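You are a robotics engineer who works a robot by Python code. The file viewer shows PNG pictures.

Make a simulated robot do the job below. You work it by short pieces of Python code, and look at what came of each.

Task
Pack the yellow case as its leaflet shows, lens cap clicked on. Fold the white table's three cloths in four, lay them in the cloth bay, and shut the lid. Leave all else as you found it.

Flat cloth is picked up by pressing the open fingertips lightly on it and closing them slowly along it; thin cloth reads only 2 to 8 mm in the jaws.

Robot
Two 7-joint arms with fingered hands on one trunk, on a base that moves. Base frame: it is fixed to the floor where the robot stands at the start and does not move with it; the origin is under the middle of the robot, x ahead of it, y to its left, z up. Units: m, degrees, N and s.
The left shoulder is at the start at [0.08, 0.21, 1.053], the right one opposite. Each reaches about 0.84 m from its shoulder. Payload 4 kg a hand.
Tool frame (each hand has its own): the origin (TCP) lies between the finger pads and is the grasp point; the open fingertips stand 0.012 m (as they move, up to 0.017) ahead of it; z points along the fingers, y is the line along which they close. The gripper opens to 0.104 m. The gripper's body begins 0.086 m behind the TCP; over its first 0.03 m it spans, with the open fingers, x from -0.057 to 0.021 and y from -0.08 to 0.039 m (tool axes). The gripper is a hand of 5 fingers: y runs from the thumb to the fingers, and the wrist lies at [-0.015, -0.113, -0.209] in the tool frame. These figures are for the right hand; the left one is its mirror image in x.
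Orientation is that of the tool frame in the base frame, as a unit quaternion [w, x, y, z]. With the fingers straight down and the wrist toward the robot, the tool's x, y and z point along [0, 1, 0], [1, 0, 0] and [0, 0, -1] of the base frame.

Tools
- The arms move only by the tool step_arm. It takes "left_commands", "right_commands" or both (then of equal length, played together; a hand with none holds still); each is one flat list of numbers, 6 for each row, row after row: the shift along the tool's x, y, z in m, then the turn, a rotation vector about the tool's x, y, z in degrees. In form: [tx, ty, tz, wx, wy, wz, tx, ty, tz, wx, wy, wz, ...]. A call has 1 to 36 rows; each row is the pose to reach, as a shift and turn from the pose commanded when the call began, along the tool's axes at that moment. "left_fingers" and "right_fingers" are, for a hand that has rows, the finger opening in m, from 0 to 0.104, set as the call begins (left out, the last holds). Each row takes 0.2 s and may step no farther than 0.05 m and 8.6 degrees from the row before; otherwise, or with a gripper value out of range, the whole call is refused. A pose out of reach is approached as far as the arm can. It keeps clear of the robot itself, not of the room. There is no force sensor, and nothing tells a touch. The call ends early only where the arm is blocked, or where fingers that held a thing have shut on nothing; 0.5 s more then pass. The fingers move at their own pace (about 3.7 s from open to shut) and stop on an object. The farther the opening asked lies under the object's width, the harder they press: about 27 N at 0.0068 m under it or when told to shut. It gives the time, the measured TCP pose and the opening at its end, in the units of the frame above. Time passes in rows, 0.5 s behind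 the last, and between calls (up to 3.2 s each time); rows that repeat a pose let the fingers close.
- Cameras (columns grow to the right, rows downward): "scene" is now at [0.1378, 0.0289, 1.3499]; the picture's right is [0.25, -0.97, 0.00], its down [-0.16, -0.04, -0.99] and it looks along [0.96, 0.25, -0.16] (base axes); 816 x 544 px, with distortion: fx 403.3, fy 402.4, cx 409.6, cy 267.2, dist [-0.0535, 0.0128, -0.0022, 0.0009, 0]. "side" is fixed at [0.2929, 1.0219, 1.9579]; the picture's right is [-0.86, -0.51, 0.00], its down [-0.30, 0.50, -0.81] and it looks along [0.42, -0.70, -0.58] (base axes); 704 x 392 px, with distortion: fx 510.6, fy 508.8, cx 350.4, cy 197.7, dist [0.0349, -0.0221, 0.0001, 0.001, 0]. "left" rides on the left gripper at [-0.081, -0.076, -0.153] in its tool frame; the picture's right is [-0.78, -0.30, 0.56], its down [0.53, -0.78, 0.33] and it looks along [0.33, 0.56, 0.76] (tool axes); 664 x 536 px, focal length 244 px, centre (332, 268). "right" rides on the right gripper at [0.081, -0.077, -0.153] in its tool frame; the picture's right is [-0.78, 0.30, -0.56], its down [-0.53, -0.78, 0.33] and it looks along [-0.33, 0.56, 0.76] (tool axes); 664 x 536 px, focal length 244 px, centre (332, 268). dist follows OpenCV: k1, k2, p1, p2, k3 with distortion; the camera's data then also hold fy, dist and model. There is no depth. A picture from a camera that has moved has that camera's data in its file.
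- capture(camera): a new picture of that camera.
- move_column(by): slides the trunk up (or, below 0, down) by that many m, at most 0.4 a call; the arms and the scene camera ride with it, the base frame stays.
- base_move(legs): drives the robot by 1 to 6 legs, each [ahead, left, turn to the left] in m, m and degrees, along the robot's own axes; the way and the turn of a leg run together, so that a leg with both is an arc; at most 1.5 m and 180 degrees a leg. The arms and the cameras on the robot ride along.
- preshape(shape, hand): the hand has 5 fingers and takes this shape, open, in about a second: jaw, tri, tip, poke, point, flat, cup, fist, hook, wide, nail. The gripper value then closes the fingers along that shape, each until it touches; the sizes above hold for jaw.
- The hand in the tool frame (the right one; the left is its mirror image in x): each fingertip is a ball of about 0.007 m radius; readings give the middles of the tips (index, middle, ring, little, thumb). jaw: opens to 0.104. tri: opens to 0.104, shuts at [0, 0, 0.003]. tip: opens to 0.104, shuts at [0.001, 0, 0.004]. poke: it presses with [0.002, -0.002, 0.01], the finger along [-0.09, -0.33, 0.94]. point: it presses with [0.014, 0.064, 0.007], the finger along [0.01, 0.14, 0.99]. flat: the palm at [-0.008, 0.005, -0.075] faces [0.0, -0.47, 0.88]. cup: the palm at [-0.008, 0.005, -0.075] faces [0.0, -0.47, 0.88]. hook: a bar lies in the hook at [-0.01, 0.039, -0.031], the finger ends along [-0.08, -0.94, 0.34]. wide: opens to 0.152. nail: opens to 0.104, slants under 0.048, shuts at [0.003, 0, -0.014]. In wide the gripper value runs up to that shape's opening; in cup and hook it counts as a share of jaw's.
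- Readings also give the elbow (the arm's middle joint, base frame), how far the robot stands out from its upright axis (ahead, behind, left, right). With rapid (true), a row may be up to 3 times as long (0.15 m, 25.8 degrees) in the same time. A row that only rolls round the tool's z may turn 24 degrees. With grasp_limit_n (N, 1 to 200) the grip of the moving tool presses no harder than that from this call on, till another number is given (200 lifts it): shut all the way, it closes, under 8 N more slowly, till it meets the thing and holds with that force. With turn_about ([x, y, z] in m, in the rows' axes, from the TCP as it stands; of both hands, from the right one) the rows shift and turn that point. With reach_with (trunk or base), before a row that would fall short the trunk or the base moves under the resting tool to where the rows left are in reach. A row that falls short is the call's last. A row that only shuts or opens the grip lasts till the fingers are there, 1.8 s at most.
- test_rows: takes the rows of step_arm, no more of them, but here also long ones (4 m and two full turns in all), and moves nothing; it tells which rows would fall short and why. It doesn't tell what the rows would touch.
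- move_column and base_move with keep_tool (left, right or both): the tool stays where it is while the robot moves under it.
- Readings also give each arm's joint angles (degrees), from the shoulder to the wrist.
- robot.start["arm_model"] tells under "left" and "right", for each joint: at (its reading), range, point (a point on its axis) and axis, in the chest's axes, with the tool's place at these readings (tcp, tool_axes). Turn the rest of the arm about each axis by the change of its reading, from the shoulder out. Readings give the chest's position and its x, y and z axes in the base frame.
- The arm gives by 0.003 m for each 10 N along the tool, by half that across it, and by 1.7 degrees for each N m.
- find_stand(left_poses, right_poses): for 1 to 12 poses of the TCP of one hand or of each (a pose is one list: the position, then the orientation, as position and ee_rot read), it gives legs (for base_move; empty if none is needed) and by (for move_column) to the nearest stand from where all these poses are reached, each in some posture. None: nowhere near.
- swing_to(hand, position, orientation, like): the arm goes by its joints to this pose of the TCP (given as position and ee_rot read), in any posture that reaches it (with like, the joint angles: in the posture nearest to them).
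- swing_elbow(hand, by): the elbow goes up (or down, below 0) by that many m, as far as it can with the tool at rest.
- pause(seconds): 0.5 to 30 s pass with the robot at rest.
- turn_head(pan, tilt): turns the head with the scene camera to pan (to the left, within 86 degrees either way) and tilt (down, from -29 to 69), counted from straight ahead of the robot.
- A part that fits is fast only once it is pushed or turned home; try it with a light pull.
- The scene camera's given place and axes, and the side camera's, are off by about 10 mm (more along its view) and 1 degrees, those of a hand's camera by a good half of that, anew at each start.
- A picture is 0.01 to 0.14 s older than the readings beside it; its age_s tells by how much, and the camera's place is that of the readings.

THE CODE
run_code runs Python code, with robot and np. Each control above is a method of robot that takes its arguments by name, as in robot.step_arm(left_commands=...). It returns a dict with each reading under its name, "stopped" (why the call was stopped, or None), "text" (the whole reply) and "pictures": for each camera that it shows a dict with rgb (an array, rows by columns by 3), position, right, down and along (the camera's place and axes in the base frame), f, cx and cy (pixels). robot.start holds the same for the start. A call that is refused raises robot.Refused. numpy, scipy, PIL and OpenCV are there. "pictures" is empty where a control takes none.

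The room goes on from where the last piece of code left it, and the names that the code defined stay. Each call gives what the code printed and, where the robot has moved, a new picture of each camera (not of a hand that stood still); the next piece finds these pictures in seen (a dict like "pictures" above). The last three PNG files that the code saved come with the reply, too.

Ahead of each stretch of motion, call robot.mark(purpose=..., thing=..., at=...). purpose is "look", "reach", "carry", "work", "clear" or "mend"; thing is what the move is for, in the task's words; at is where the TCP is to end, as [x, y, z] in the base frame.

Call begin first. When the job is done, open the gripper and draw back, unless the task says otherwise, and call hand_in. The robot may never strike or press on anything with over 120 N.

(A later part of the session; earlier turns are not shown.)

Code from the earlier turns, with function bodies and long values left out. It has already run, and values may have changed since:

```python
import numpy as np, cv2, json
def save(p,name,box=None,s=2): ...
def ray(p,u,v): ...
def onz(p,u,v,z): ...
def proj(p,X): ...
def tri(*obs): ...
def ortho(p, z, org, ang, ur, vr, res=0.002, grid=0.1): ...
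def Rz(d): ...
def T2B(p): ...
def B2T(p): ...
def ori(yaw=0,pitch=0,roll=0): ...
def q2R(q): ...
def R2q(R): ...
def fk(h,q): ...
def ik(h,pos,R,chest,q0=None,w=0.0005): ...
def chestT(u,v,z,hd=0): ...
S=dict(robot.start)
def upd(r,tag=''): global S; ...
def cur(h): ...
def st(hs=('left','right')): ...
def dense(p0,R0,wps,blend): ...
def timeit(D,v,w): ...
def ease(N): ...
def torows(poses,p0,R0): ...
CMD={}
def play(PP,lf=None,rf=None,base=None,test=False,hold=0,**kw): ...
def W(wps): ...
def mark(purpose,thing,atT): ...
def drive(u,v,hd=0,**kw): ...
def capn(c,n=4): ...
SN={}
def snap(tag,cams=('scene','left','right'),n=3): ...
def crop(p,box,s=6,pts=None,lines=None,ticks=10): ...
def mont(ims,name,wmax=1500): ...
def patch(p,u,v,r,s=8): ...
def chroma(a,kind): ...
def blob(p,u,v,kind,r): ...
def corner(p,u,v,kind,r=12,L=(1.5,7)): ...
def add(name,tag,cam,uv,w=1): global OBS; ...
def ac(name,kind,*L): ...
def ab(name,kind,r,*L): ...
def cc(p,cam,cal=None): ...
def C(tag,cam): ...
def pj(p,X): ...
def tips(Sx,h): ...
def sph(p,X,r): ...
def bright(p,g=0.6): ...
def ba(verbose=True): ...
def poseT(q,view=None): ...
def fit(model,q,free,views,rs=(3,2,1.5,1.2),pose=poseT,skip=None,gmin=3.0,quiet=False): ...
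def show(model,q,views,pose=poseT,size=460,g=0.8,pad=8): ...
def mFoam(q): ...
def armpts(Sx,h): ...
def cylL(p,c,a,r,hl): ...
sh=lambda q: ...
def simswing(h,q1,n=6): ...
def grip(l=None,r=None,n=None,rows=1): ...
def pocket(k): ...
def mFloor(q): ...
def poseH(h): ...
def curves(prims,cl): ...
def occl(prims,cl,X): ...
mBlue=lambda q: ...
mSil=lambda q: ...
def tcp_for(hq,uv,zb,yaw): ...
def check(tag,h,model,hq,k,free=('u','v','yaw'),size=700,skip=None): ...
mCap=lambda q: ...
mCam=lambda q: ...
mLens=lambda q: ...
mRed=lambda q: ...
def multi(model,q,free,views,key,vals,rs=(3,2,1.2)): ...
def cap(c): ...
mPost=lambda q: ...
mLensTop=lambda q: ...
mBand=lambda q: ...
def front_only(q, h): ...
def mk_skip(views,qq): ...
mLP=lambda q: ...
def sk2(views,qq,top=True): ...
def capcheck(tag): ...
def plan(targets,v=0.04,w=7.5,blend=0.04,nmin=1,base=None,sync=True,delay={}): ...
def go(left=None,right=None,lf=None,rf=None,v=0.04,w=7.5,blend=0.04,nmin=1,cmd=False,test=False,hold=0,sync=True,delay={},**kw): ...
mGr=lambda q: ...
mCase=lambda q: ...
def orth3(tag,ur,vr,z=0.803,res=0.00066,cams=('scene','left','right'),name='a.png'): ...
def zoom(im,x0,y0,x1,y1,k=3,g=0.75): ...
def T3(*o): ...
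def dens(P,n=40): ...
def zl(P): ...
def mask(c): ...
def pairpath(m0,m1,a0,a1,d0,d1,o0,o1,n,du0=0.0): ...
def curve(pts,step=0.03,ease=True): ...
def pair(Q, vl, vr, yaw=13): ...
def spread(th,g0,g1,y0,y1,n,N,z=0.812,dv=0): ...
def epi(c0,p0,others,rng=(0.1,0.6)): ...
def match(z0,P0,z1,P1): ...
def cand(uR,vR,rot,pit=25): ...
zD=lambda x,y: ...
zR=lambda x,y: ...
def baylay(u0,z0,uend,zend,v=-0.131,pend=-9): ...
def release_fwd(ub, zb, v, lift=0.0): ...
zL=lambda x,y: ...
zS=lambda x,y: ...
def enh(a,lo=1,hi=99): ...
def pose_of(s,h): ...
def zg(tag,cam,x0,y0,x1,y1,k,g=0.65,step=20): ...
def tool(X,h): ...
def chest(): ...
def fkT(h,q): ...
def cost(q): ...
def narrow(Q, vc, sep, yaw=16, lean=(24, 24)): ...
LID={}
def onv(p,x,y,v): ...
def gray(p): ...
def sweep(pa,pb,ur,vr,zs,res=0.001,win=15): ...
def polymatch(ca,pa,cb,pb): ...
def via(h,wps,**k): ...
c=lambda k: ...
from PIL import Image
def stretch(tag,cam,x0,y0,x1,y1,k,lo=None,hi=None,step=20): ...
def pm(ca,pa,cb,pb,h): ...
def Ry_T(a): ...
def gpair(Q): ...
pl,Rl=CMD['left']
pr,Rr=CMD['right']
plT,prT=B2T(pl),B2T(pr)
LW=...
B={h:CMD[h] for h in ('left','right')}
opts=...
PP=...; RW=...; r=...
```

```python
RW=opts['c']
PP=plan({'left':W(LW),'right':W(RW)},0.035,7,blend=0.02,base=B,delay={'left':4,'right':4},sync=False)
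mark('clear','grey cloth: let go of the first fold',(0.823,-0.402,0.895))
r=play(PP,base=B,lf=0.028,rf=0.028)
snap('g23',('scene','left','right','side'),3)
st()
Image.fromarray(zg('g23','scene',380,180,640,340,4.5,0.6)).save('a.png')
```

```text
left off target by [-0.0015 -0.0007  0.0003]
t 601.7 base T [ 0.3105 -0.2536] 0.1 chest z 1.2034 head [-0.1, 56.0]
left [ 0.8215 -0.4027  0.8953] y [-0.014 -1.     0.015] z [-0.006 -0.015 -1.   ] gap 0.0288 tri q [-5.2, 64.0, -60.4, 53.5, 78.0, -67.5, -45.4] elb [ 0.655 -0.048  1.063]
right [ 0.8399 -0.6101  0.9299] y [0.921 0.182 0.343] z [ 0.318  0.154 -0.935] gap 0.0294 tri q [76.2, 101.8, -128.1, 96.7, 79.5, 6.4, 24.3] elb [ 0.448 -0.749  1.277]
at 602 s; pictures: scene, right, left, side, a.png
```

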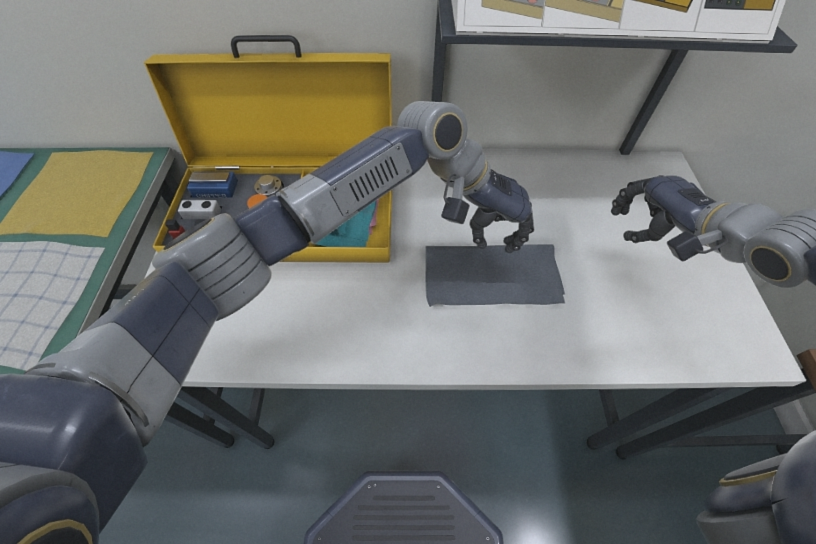

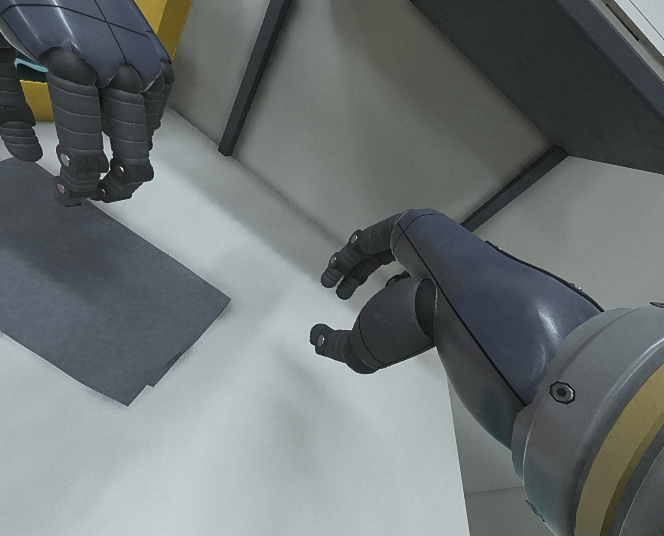

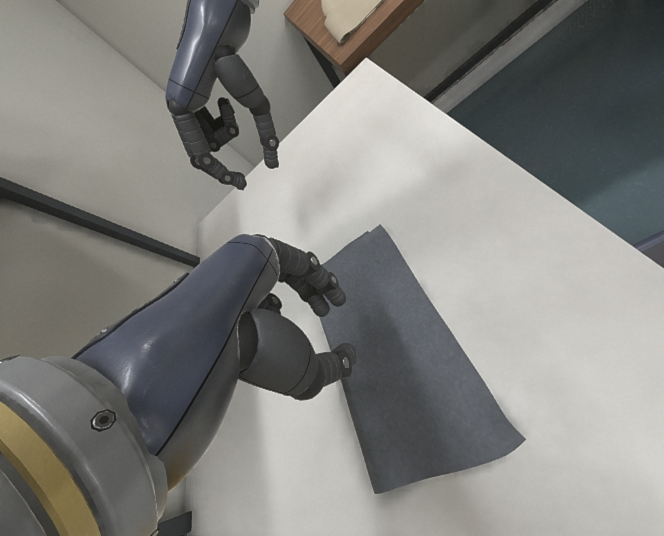

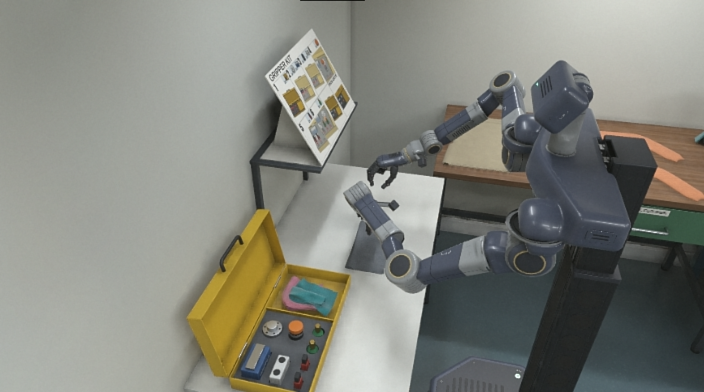

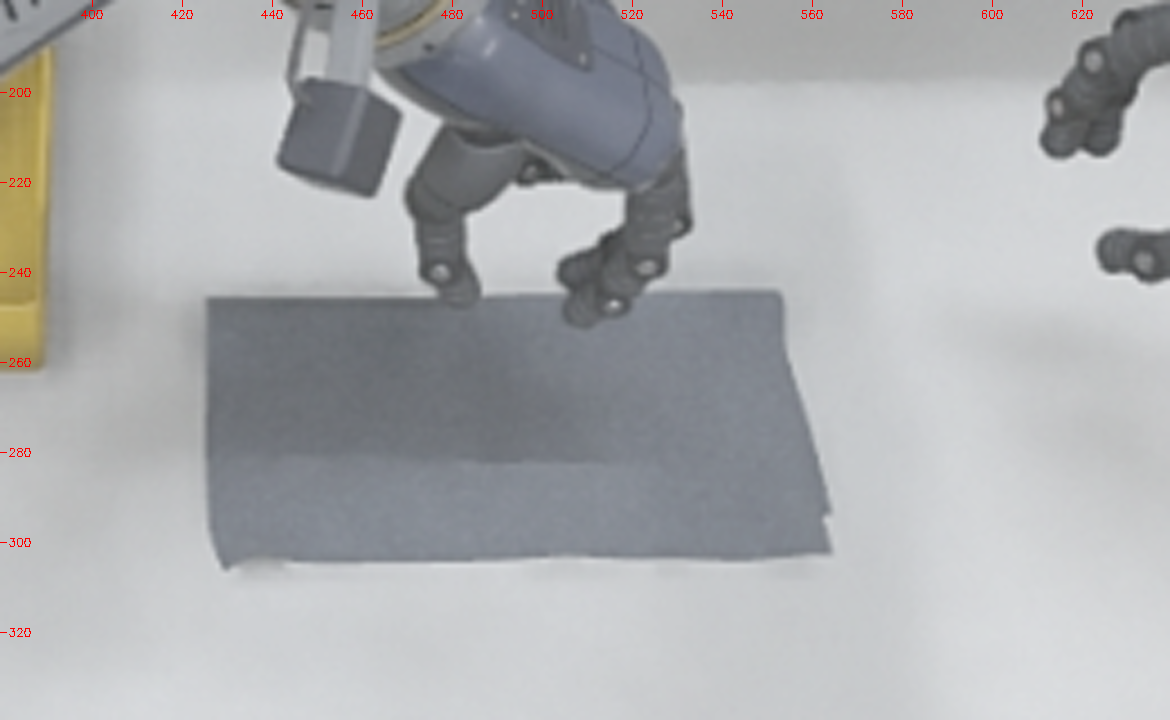

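```python
Sc,Lc,Rc,Sd=[C('g23',c) for c in ('scene','left','right','side')]
for nm,px,z in [('farL',(425.5,245.5),0.81),('farR',(553,244),0.81),('lowR',(564,293.5),0.802),('topR',(564,302.5),0.803),('topL',(429,306),0.803),('midL',(426,290),0.803),('top mid',(490,303.5),0.803)]: print(nm,B2T(onz(Sc,*px,z)).round(4))
for nm,px,z in [('farL',(375,492),0.81),('topL',(526,439),0.803),('topR',(381,225),0.803),('lowR',(368,231),0.802)]: print('L',nm,B2T(onz(Lc,*px,z)).round(4))
for nm,px,z in [('farR',(231,299),0.807),('topR',(128,406),0.803),('lowR',(153,387),0.802)]: print('R',nm,B2T(onz(Rc,*px,z)).round(4))
print([k for k in SN.keys()])
```

```text
farL [ 0.8772 -0.2926  0.81  ]
farR [ 0.883  -0.5371  0.81  ]
lowR [ 0.7779 -0.5387  0.802 ]
topR [ 0.7589 -0.5344  0.803 ]
topL [ 0.7512 -0.2964  0.803 ]
midL [ 0.7834 -0.2919  0.803 ]
top mid [ 0.7566 -0.403   0.803 ]
L farL [ 0.8778 -0.2927  0.81  ]
L topL [ 0.7527 -0.2961  0.803 ]
L topR [ 0.7605 -0.5309  0.803 ]
L lowR [ 0.7787 -0.5361  0.802 ]
R farR [ 0.8856 -0.5341  0.807 ]
R topR [ 0.7593 -0.5369  0.803 ]
R lowR [ 0.7774 -0.5401  0.802 ]
['p0', 'p1', 'p2', 'p3', 'p4', 'p5', 'p6', 'p7', 'p8', 'p9', 'p10', 'p11', 'p12', 'p13', 'p14', 'p15', 'p16', 'p17', 'p18', 'p19', 'p20', 'p21', 'p22', 'p23', 'p24', 'p25', 'p26', 'p27', 'p28', 'p29', 'p30', 'p31', 'p32', 'p33', 'p34', 'p35', 'p36', 'p37', 'p38', 'p39', 'p40', 'p41', 'p42', 'p43', 'c1', 'c2', 'c3', 'c4', 'c5', 'c6', 'c7', 'c8', 'c9', 'c10', 'c11', 'd0', 'd1', 'd2', 'd3', 'd4', 'd5', 'd6', 'd7', 'd8', 'd9', 'd10', 'd11', 'd12', 'd13', 'd14', 'd15', 'd16', 'd17', 'd18', 'd19', 'd20', 'd21', 'd22', 'd23', 'd24', 'd25', 'd26', 'd27', 'd28', 'd29', 'd30', 'd31', 'd32', 'd33', 'd34', 'd35', 'd36', 'd37', 'd38', 'd39', 'd40', 'd41', 'd42', 'd43', 'd44', 'e1', 'e2', 'e3', 'e4',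 'e5', 'e6', 'e7', 'e8', 'e9', 'e10', 'e11', 'f1', 'f2', 'f3', 'f4', 'f5', 'f6', 'f7', 'f8', 'f9', 'f10', 'f11', 'f12', 'f13', 'f14', 'f15', 'f16', 'f17', 'f18', 'f19', 'f20', 'f21', 'f22', 'f23', 'f24', 'f25', 'f26', 'f27', 'f28', 'g0', 'g1', 'g2', 'g3', 'g4', 'g5', 'g6', 'g7', 'g8', 'g9', 'g10', 'g11', 'g12', 'g13', 'g14', 'g15', 'g16', 'g17', 'g18', 'g19', 'g20', 'g21', 'g22', 'g23']
at 602 s; pictures: none, as the robot has not moved
```

```python
RC=ori(-88.6,1,0); uc,vc=0.8245,-0.421
mark('reach','grey cloth: middle of the strip',(uc,vc,0.811))
go(left=[((uc,vc,0.835),RC,0.018),((uc,vc,0.811),RC,0.007)],lf=0.07,nmin=9,blend=0.005)
snap('g24',('scene','left','right'),1); st(['left']); print(S['left_fingertips'])
mark('work','grey cloth: pinch the middle and lift (second fold)',(uc,vc,0.925))
go(left=[((uc,vc,0.811),RC)],cmd=True,lf=0.0,hold=12,grasp_limit_n=15)
snap('g25',('scene','left','right'),2); st(['left']); print(S['left_fingertips'])
Image.fromarray(np.vstack([zg('g24','scene',400,200,600,330,4,0.6),zg('g25','scene',400,200,600,330,4,0.6)])).save('a.png')
Image.fromarray(zg('g25','left',230,180,560,480,3,0.6)).save('b.png')
```

```text
left off target by [ 0.0001 -0.0001  0.0015]
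t 603.6 base T [ 0.3105 -0.2536] 0.1 chest z 1.2035 head [-0.1, 56.0]
left [ 0.8246 -0.4211  0.8125] y [ 0.022 -1.     0.02 ] z [-0.003 -0.02  -1.   ] gap 0.0687 tri q [-11.7, 58.4, -58.8, 41.4, 76.8, -57.9, -52.8] elb [ 0.638 -0.076  1.038]
[[-0.0097, 0.0422, 0.0039], [0.0092, 0.0422, 0.0045], [0.0253, -0.007, -0.0545], [0.0362, -0.0075, -0.0617], [-0.0007, -0.043, 0.0027]]
left off target by [ 0.0003 -0.0003  0.0022]
t 609.4 base T [ 0.3105 -0.2536] 0.1 chest z 1.2035 head [-0.1, 56.0]
left [ 0.8248 -0.4213  0.8132] y [ 0.022 -1.     0.02 ] z [-0.001 -0.02  -1.   ] gap 0.0 tri q [-11.7, 58.4, -58.8, 41.5, 76.9, -57.9, -52.8] elb [ 0.638 -0.076  1.038]
[[-0.0092, -0.0015, 0.0028], [0.0082, 0.0, 0.0042], [0.025, -0.004, -0.0665], [0.0376, -0.0061, -0.0709], [0.0015, -0.0139, 0.0034]]
at 609 s; pictures: scene, left, side, a.png, b.png
```

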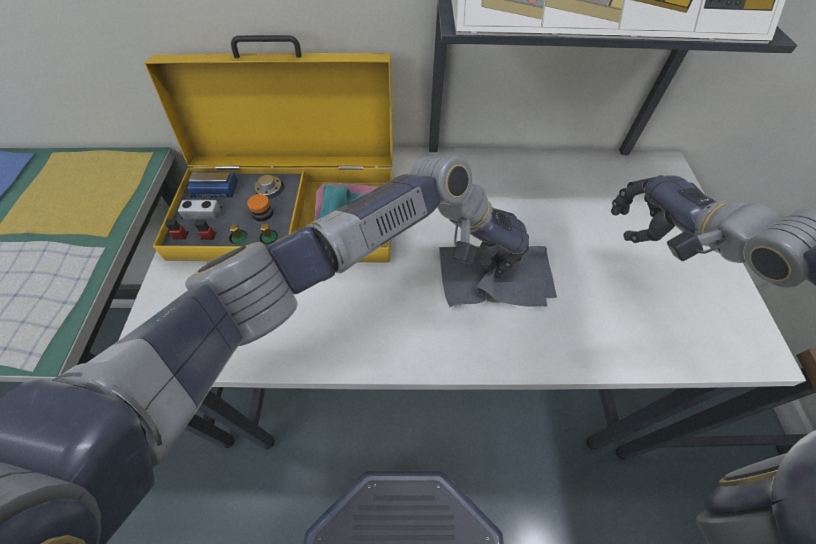

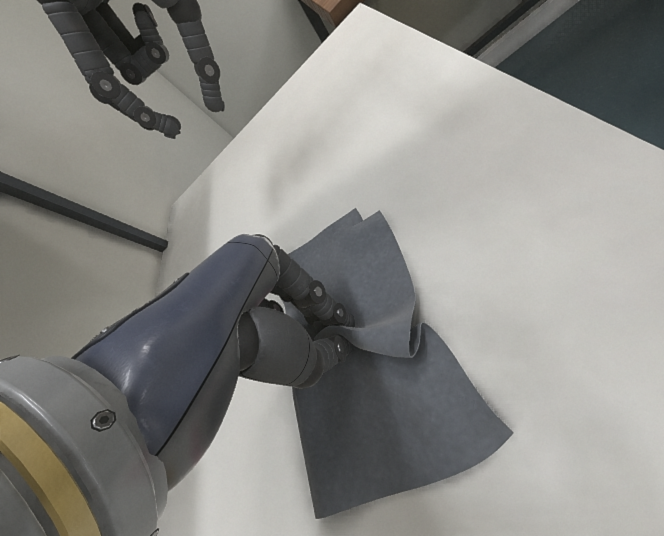

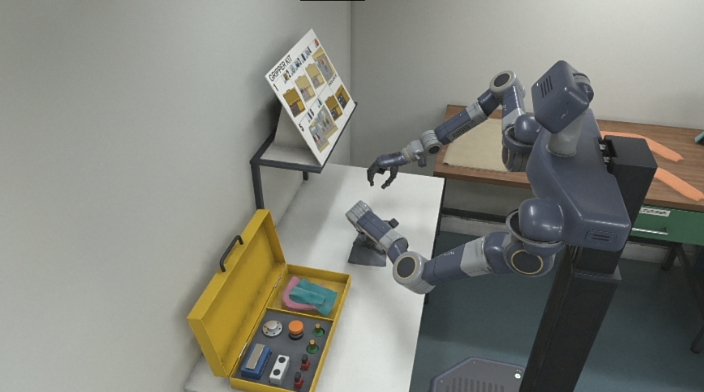

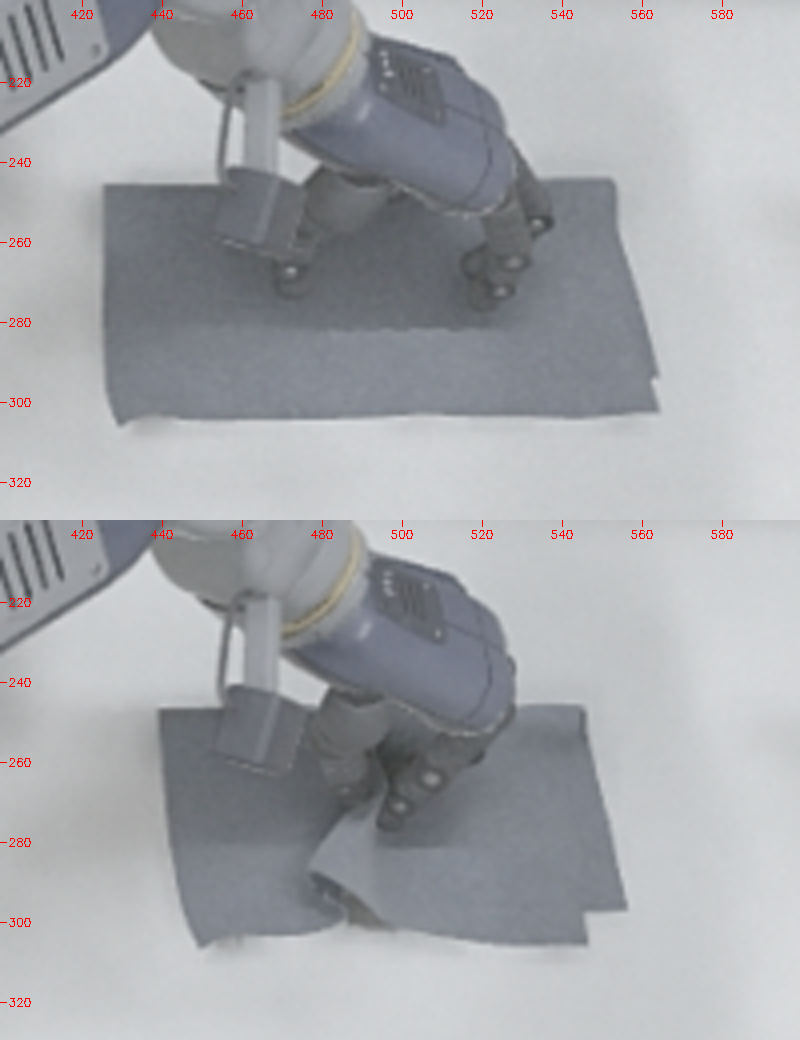

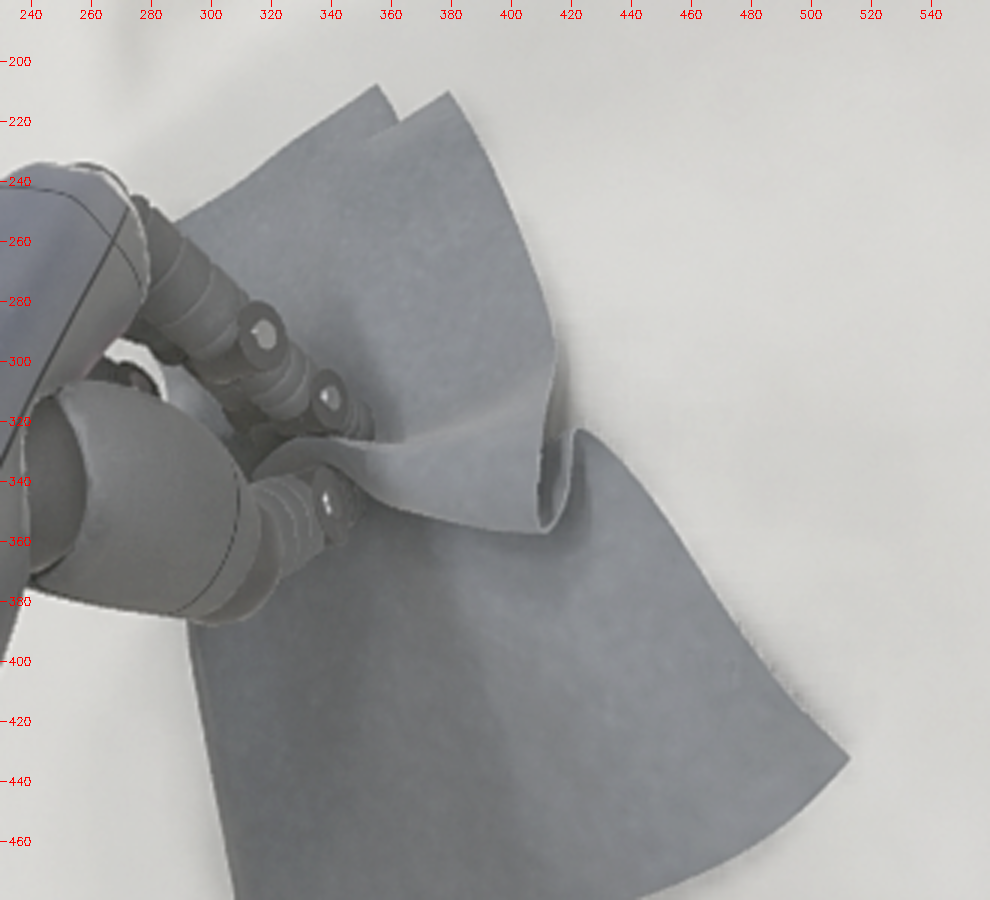

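```python
go(left=[((uc,vc+0.002,0.86),RC,0.012),((uc-0.005,vc+0.005,0.93),RC,0.018)],cmd=True)
snap('g26',('scene','left','right','side'),1)
snap('g26',('scene','left','right','side'),3); st(['left'])
Image.fromarray(zg('g26','scene',430,180,570,320,6,0.6,10)).save('a.png')
Image.fromarray(zg('g26','left',290,260,490,460,4.5,0.6)).save('b.png')
Image.fromarray(zg('g26','right',0,100,240,340,4,0.6)).save('c.png')
```

```text
t 611.9 base T [ 0.3105 -0.2536] 0.1 chest z 1.2022 head [-0.1, 56.0]
left [ 0.8195 -0.4156  0.9297] y [ 0.022 -1.     0.022] z [-0.003 -0.022 -1.   ] gap 0.0 tri q [-6.2, 67.3, -59.9, 55.7, 77.3, -68.8, -39.0] elb [ 0.663 -0.054  1.077]
at 613 s; pictures: scene, left, side, a.png, b.png, c.png
```

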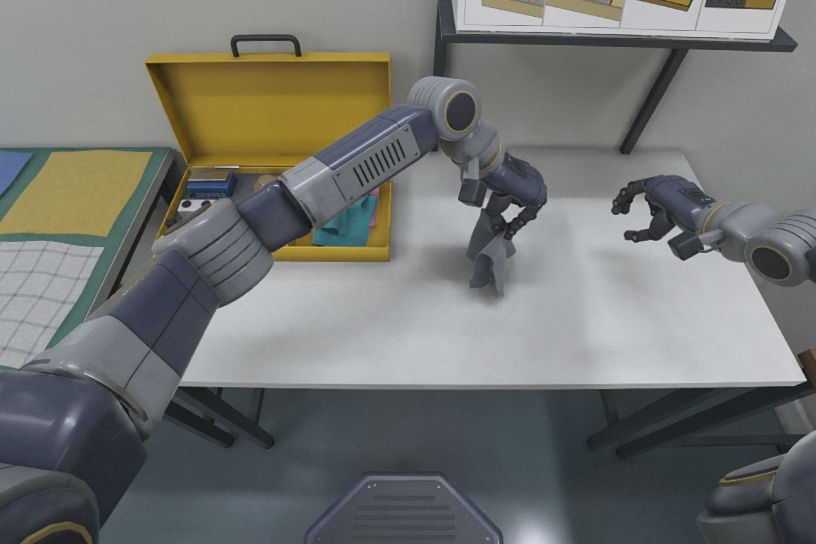

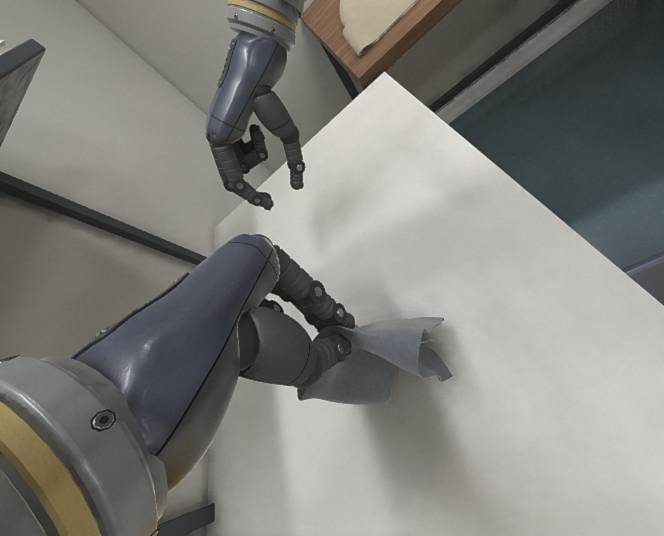

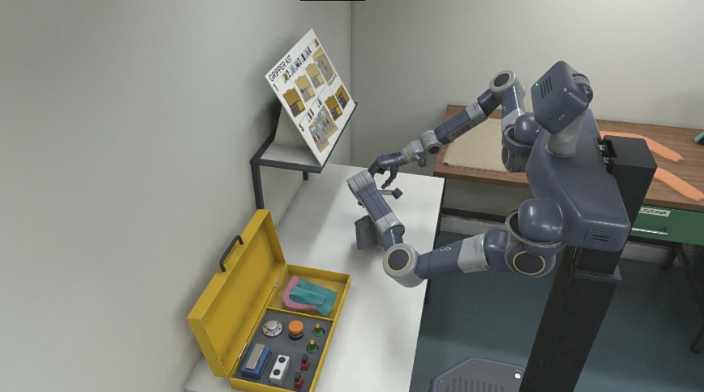

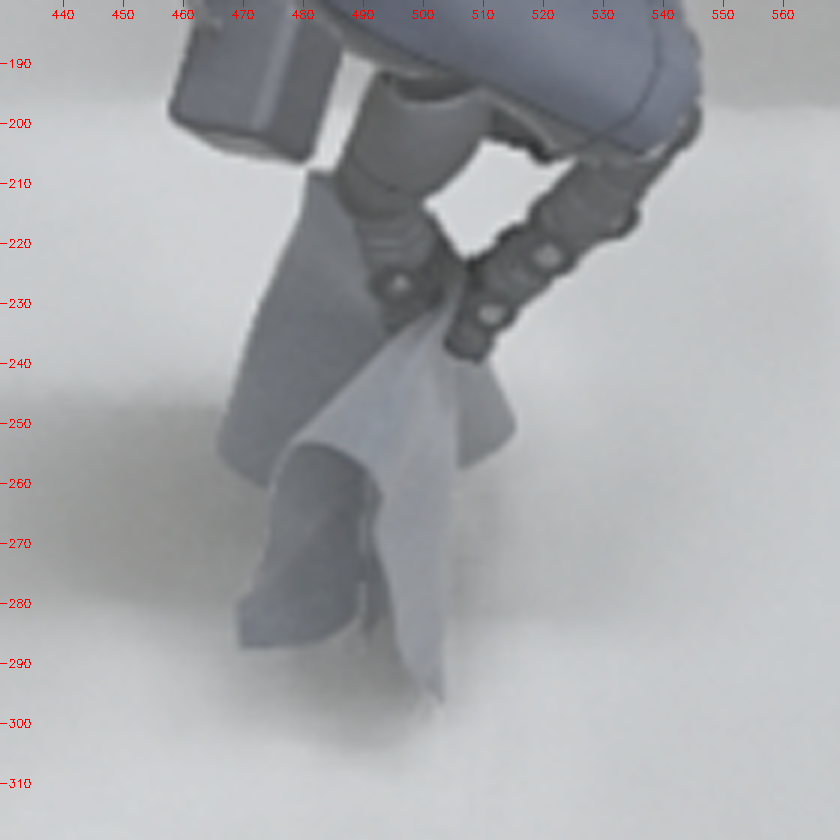

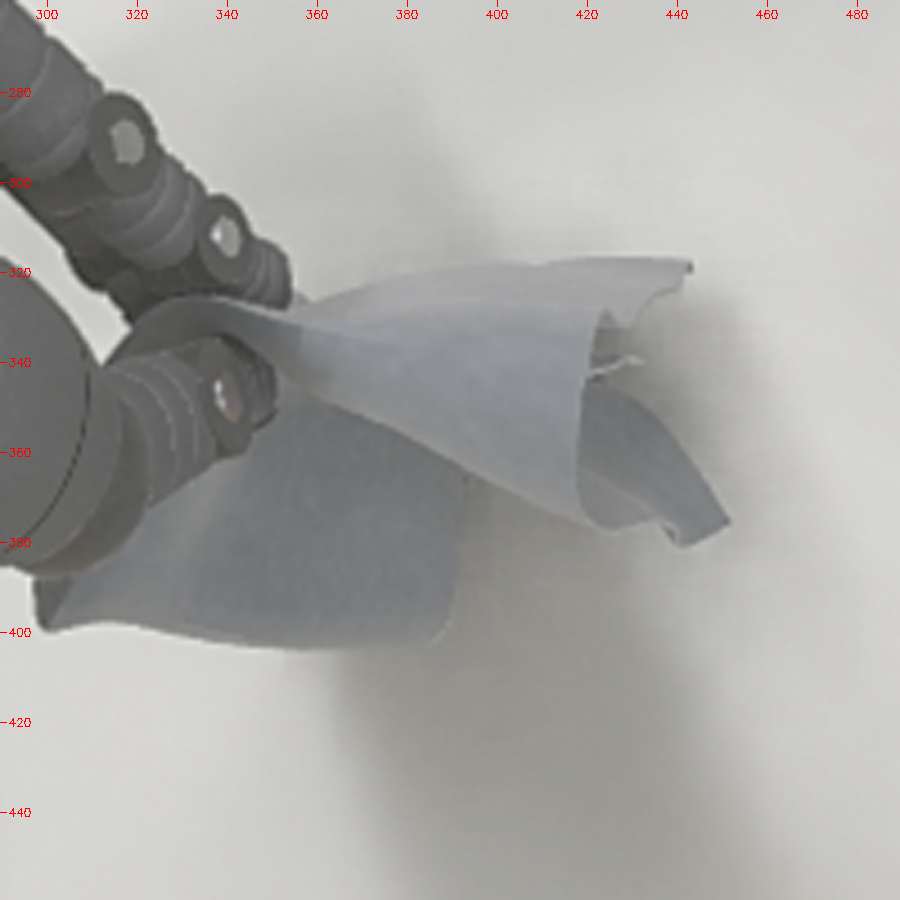

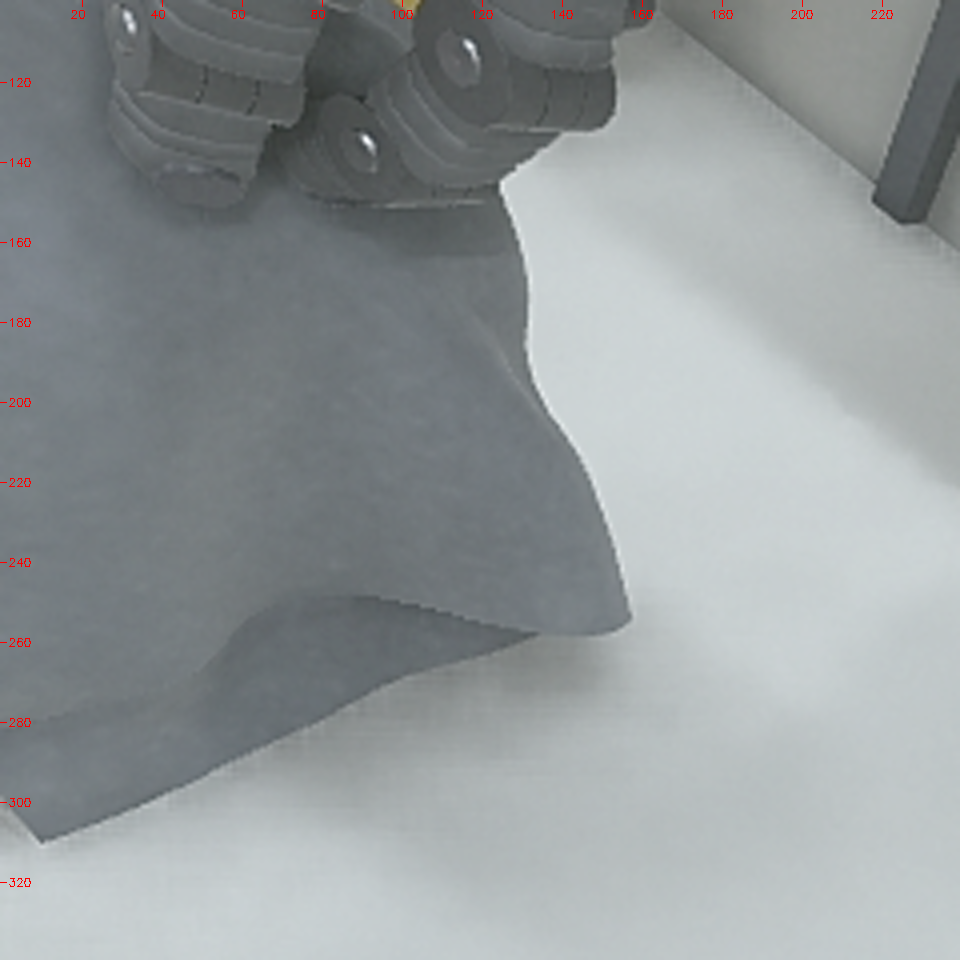

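```python
for t in ['f21','f22','f23','f24','f25','f26','f27','f28']:
    s=SN[t]['S']; print(t,list(SN[t].keys()),B2T(np.array(s['left_position'])).round(3),s['left_finger_gap'])
ims=[]
for t in ['f22','f23','f24','f25','f26','f27']:
    if 'left' in SN[t]: ims.append(zg(t,'left',260,200,540,480,1.7,0.7,40))
while len(ims)<6: ims.append(ims[-1]*0)
Image.fromarray(np.vstack([np.hstack(ims[:3]),np.hstack(ims[3:6])])).save('a.png')
Image.fromarray(np.hstack([zg('g20','scene',290,160,400,270,6,0.7,10),zg('g19','right',350,130,515,295,4,0.7,20)])).save('b.png')
```

```text
f21 ['scene', 'left', 'right', 'side', 'S'] [ 0.734 -0.31   0.826] 0.0
f22 ['scene', 'left', 'right', 'side', 'S'] [ 0.756 -0.402  0.883] 0.0585
f23 ['left', 'S'] [ 0.759 -0.4    0.813] 0.0588
f24 ['scene', 'left', 'right', 'side', 'S'] [ 0.759 -0.401  0.813] 0.0
f25 ['scene', 'left', 'right', 'side', 'S'] [ 0.758 -0.4    0.85 ] 0.0
f26 ['scene', 'left', 'right', 'side', 'S'] [ 0.758 -0.4    0.926] 0.0
f27 ['scene', 'left', 'side', 'S'] [ 0.99  -0.14   0.848] 0.0
f28 ['scene', 'left', 'side', 'S'] [ 0.954 -0.16   0.946] 0.0309
at 613 s; pictures: a.png, b.png
```

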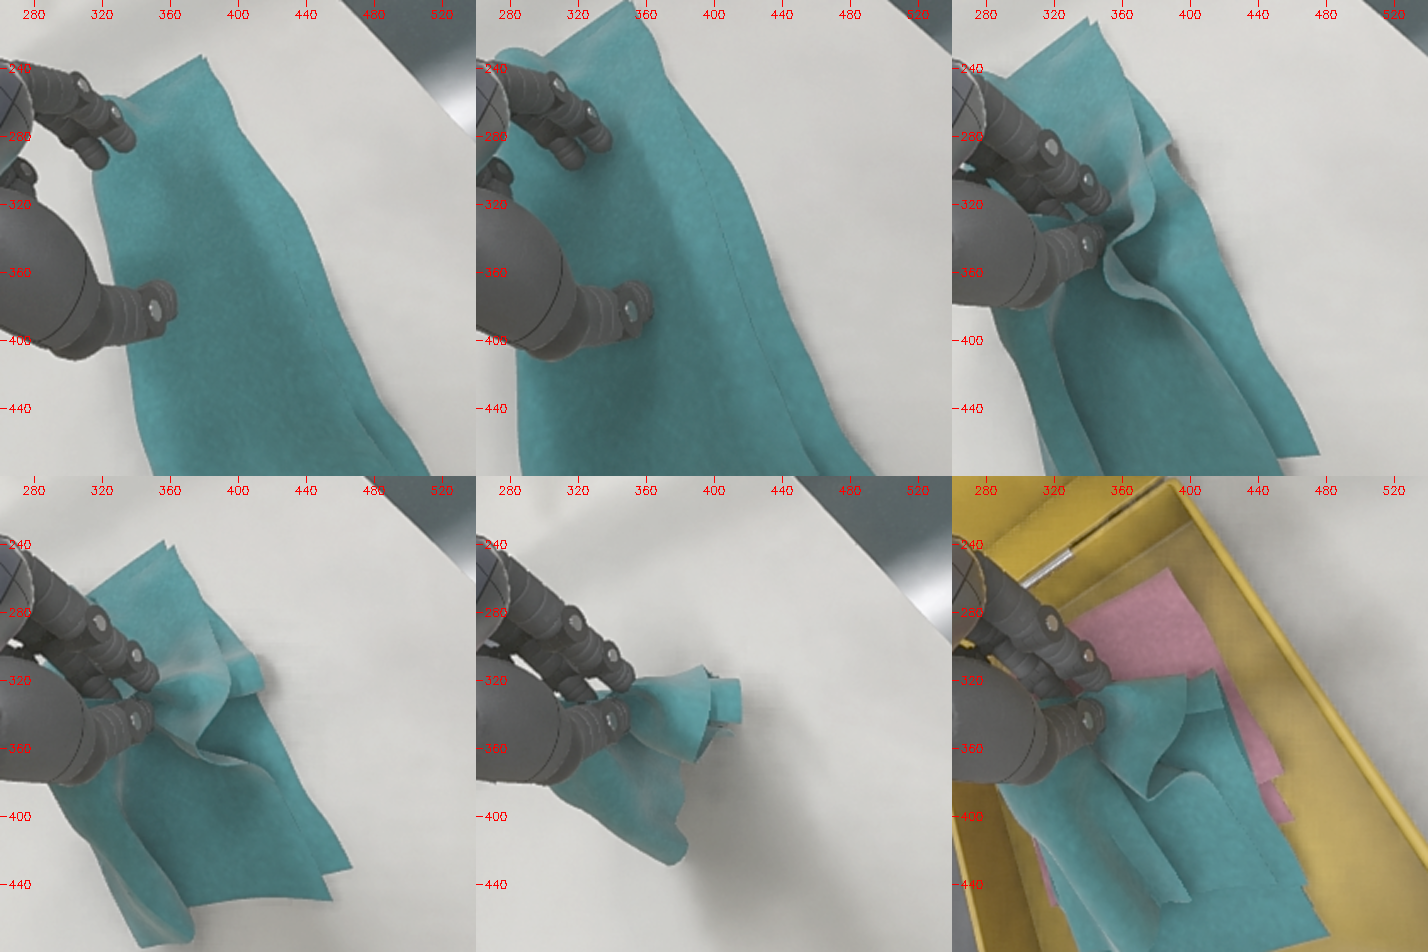

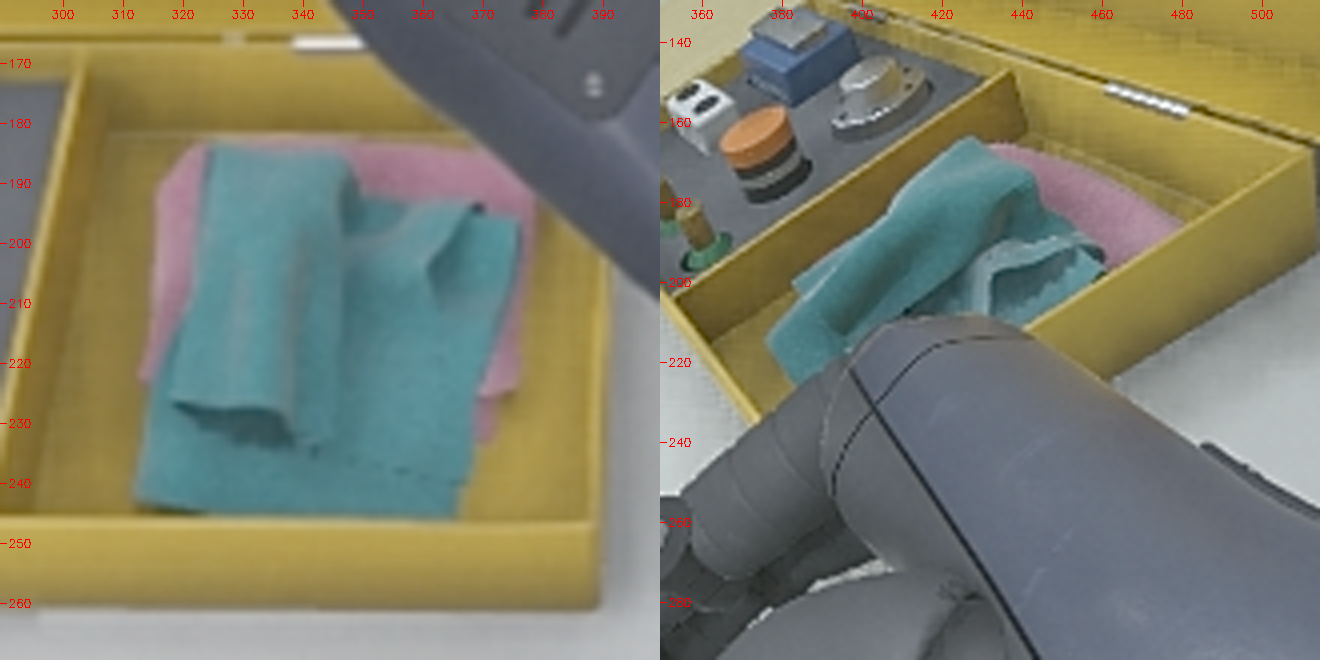

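```python
VB=-0.143
LW=[((0.785,-0.345,0.936),ori(-66,1,0)),((0.762,-0.24,0.936),ori(-32,0,0)),((0.772,-0.16,0.934),ori(-4,0,0)),((0.80,VB,0.926),ori(0,0,0),0.022),((0.835,VB,0.912),ori(0,0,0),0.018),((0.878,VB,0.890),ori(0,-2,0),0.015),((0.915,VB,0.876),ori(0,-4,0),0.015),((0.955,VB,0.866),ori(0,-6,0),0.015),((0.99,VB,0.861),ori(0,-9,0),0.012)]
B={'left':CMD['left']}
PP=plan({'left':W(LW)},0.025,5.5,blend=0.02,base=B)
r=play(PP,base=B,test=True)
if 'every row is in reach' in r['text']:
    mark('carry','grey cloth, folded in four, into the cloth bay',(0.99,VB,0.861))
    r=play(PP,base=B)
    snap('g27',('scene','left','side'),3)
    st(['left'])
    Image.fromarray(zg('g27','left',230,200,560,530,3,0.7)).save('a.png')
    Image.fromarray(zg('g27','scene',270,130,420,280,6,0.7,10)).save('b.png')
```

```text
32 rows; every row is in reach
left fingertips at the last pose, as now bent (base frame): [[0.99, 0.138, 0.858], [0.986, 0.156, 0.856], [0.988, 0.174, 0.926], [0.984, 0.185, 0.931], [0.975, 0.145, 0.86]]
t 619.3 base T [ 0.3105 -0.2536] 0.1 chest z 1.2035 head [-0.1, 56.0]
left [ 0.99   -0.143   0.8598] y [ 0.988 -0.002 -0.157] z [-0.157  0.    -0.988] gap 0.0 tri q [10.1, 64.0, -57.8, 45.6, 36.3, -66.9, 29.2] elb [0.647 0.022 1.063]
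at 619 s; pictures: scene, left, side, a.png, b.png
```

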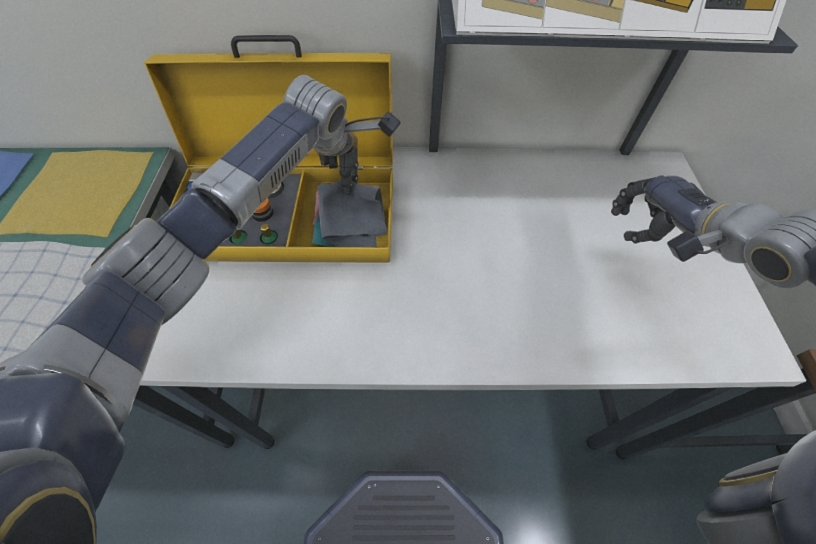

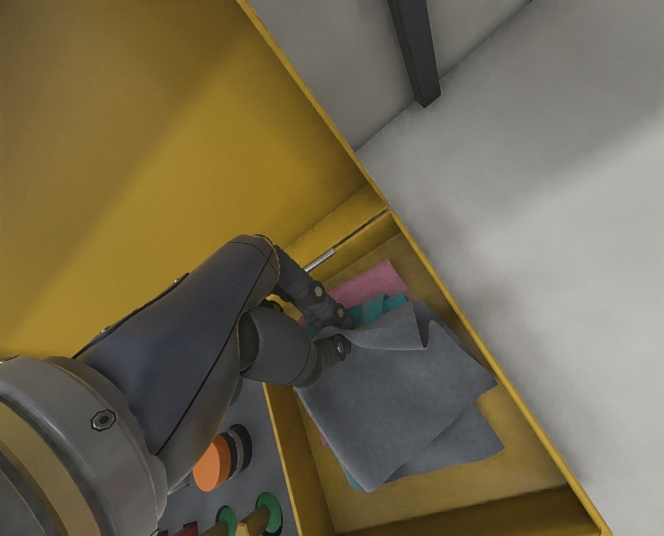

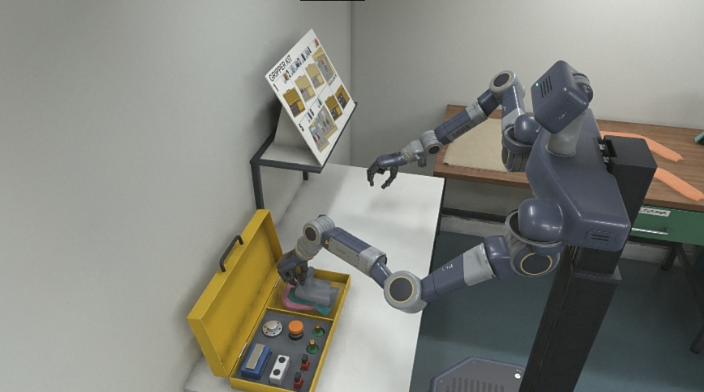

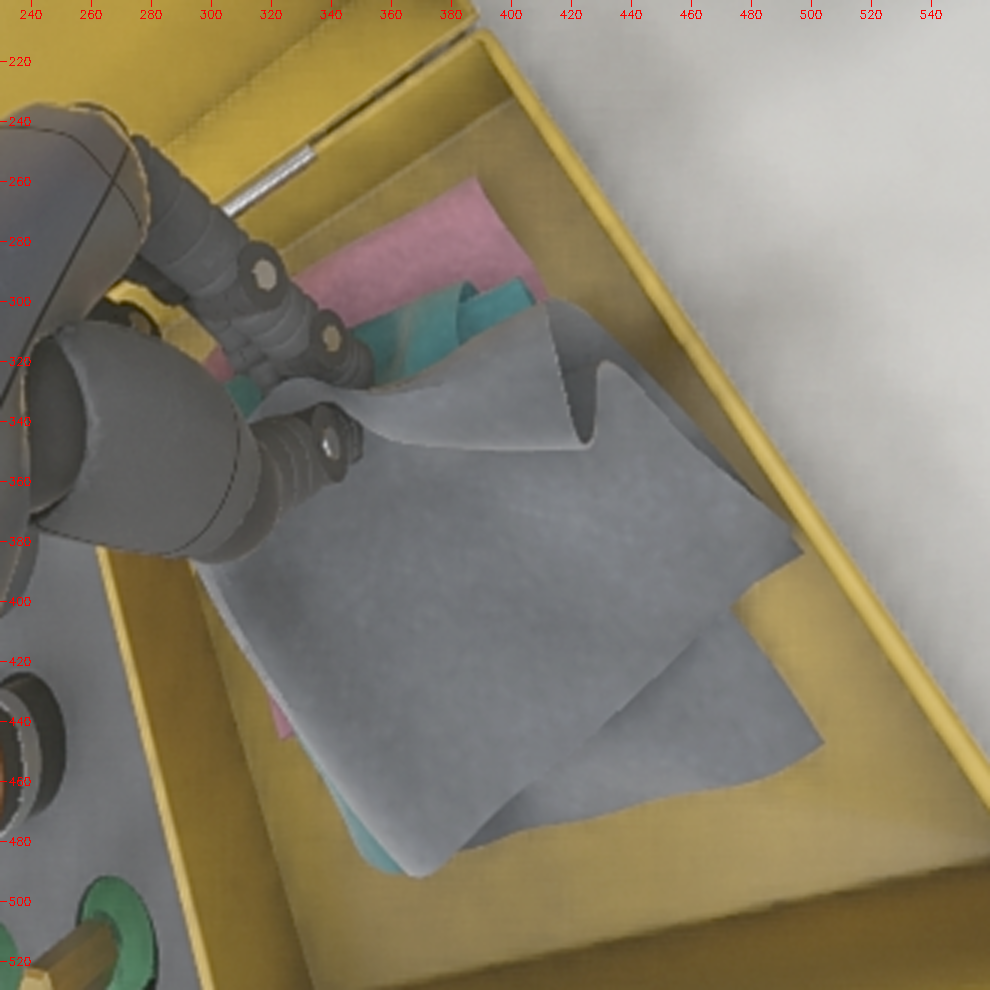

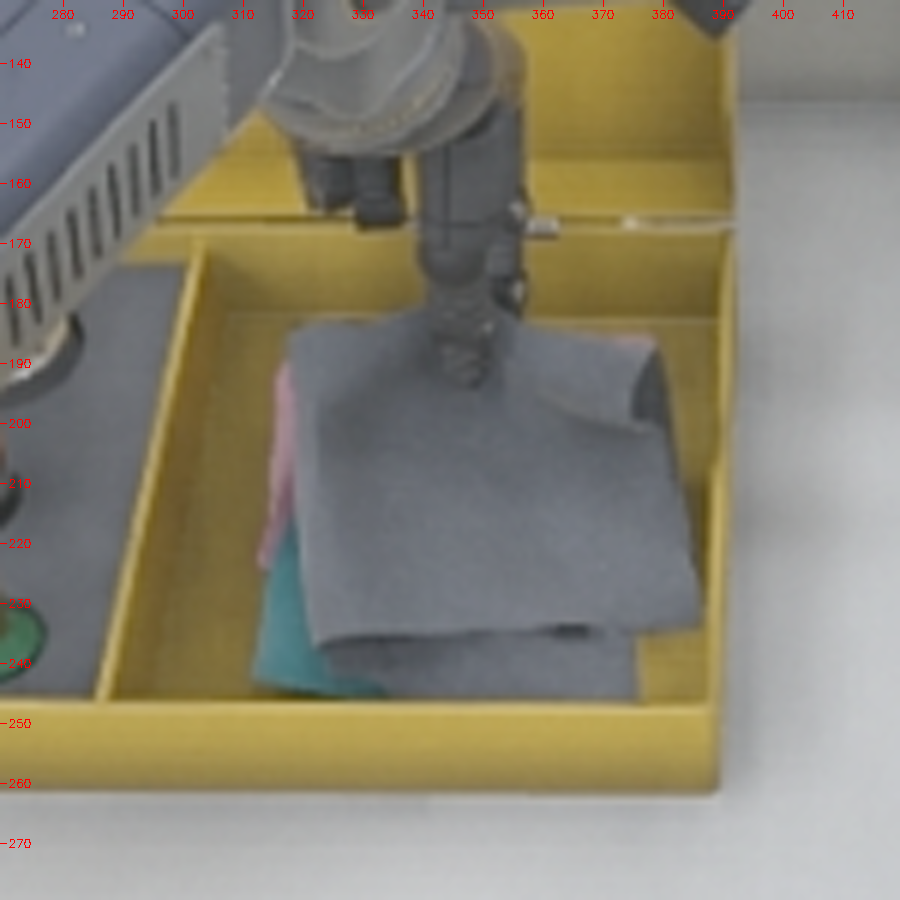

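```python
Sc,Lc=C('g27','scene'),C('g27','left')
print('A',T3((Sc,386.5,234),(Lc,497,383)))
print('tube',T3((Sc,322.5,237.5),(Lc,369,492)))
print('C',B2T(onz(Lc,504,447,0.808)),B2T(onz(Lc,504,447,0.815)))
print('ridge R',T3((Sc,377,201),(Lc,425,347)),T3((Sc,379,187),(Lc,412,301)))
print(LID if 'LID' in globals() else None)
print([ (B2T(p).round(4)) for p,R in release_fwd(0.99,0.861,VB)])
Image.fromarray(zg('g27','left',440,320,530,470,6,0.6,10)).save('a.png')
```

```text
A (array([ 0.9094, -0.217 ,  0.804 ]), [0.0002, 0.0002])
tube (array([ 0.879 , -0.1015,  0.8294]), [0.0012, 0.0012])
C [ 0.8756 -0.1986  0.808 ] [ 0.8778 -0.1995  0.815 ]
ridge R (array([ 0.9484, -0.1973,  0.8559]), [0.0026, 0.0026]) (array([ 0.9758, -0.2032,  0.8647]), [0.0003, 0.0003])
{'rimR': array([ 1.0933, -0.2254,  1.0499]), 'backR': array([ 1.1269, -0.2243,  1.0466]), 'rimL': array([1.0825, 0.1961, 1.0545]), 'backL': array([1.1388, 0.2101, 1.0384]), 'footL': array([1.1044, 0.0421, 1.0517]), 'footR': array([ 1.1048, -0.0667,  1.052 ]), 'barL': array([1.1112, 0.0386, 1.0783]), 'barR': array([ 1.1208, -0.0607,  1.0736])}
[array([ 0.9912, -0.143 ,  0.861 ]), array([ 0.9941, -0.143 ,  0.8615]), array([ 0.9969, -0.143 ,  0.8624]), array([ 0.9997, -0.143 ,  0.8636]), array([ 1.0055, -0.143 ,  0.8676]), array([ 1.0109, -0.143 ,  0.872 ]), array([ 1.0153, -0.143 ,  0.8766]), array([ 1.0194, -0.143 ,  0.8811]), array([ 1.0229, -0.143 ,  0.8887]), array([ 1.0289, -0.143 ,  0.8952]), array([ 1.0349, -0.143 ,  0.9017])]
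at 619 s; pictures: a.png
```

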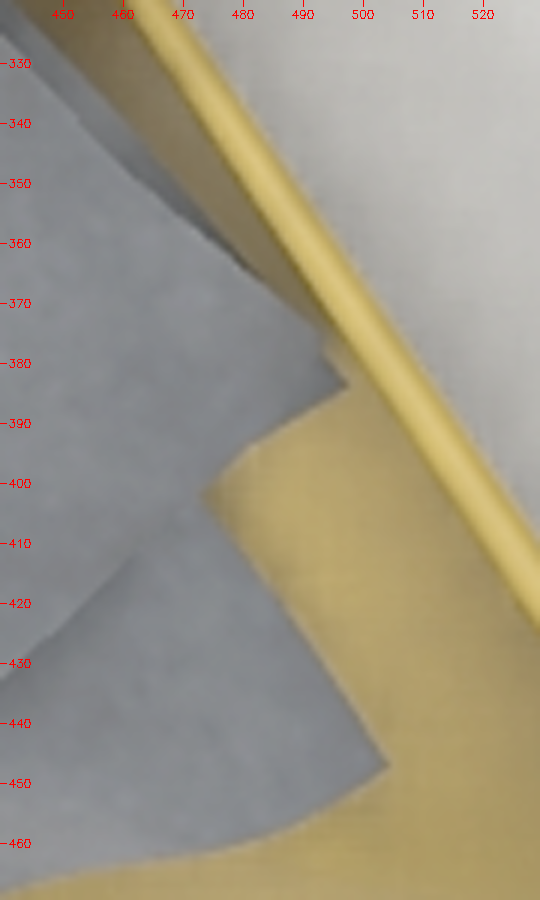

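```python
rel=release_fwd(0.99,0.861,VB)
B={'left':CMD['left']}
up=plan({'left':W([((1.015,-0.135,0.94),ori(0,28,0),0.02),((0.985,-0.11,0.99),ori(0,18,0))])},0.028,6,base={'left':rel[-1]})['left']
PP={'left':rel+up}
r=play(PP,base=B,test=True)
if 'every row is in reach' in r['text']:
    mark('clear','grey cloth: let go in the bay',(0.985,-0.11,0.99))
    r=play(PP,base=B,lf=0.03)
    snap('g28',('scene','left','side'),3)
    st(['left'])
    Image.fromarray(zg('g28','left',300,300,560,536,4,0.7)).save('a.png')
    Image.fromarray(zg('g28','scene',270,130,420,280,6,0.7,10)).save('b.png')
```

```text
17 rows; every row is in reach
left fingertips at the last pose, as now bent (base frame): [[0.977, 0.169, 0.986], [0.973, 0.187, 0.985], [0.944, 0.196, 1.051], [0.938, 0.206, 1.055], [0.963, 0.176, 0.982]]
t 623.2 base T [ 0.3105 -0.2536] 0.1 chest z 1.2028 head [-0.1, 56.0]
left [ 0.9844 -0.1093  0.9889] y [ 0.95  -0.001  0.312] z [ 0.312 -0.002 -0.95 ] gap 0.0309 tri q [28.8, 59.4, -62.0, 82.5, 19.2, -65.6, 40.7] elb [0.602 0.096 1.042]
at 623 s; pictures: scene, left, side, a.png, b.png
```

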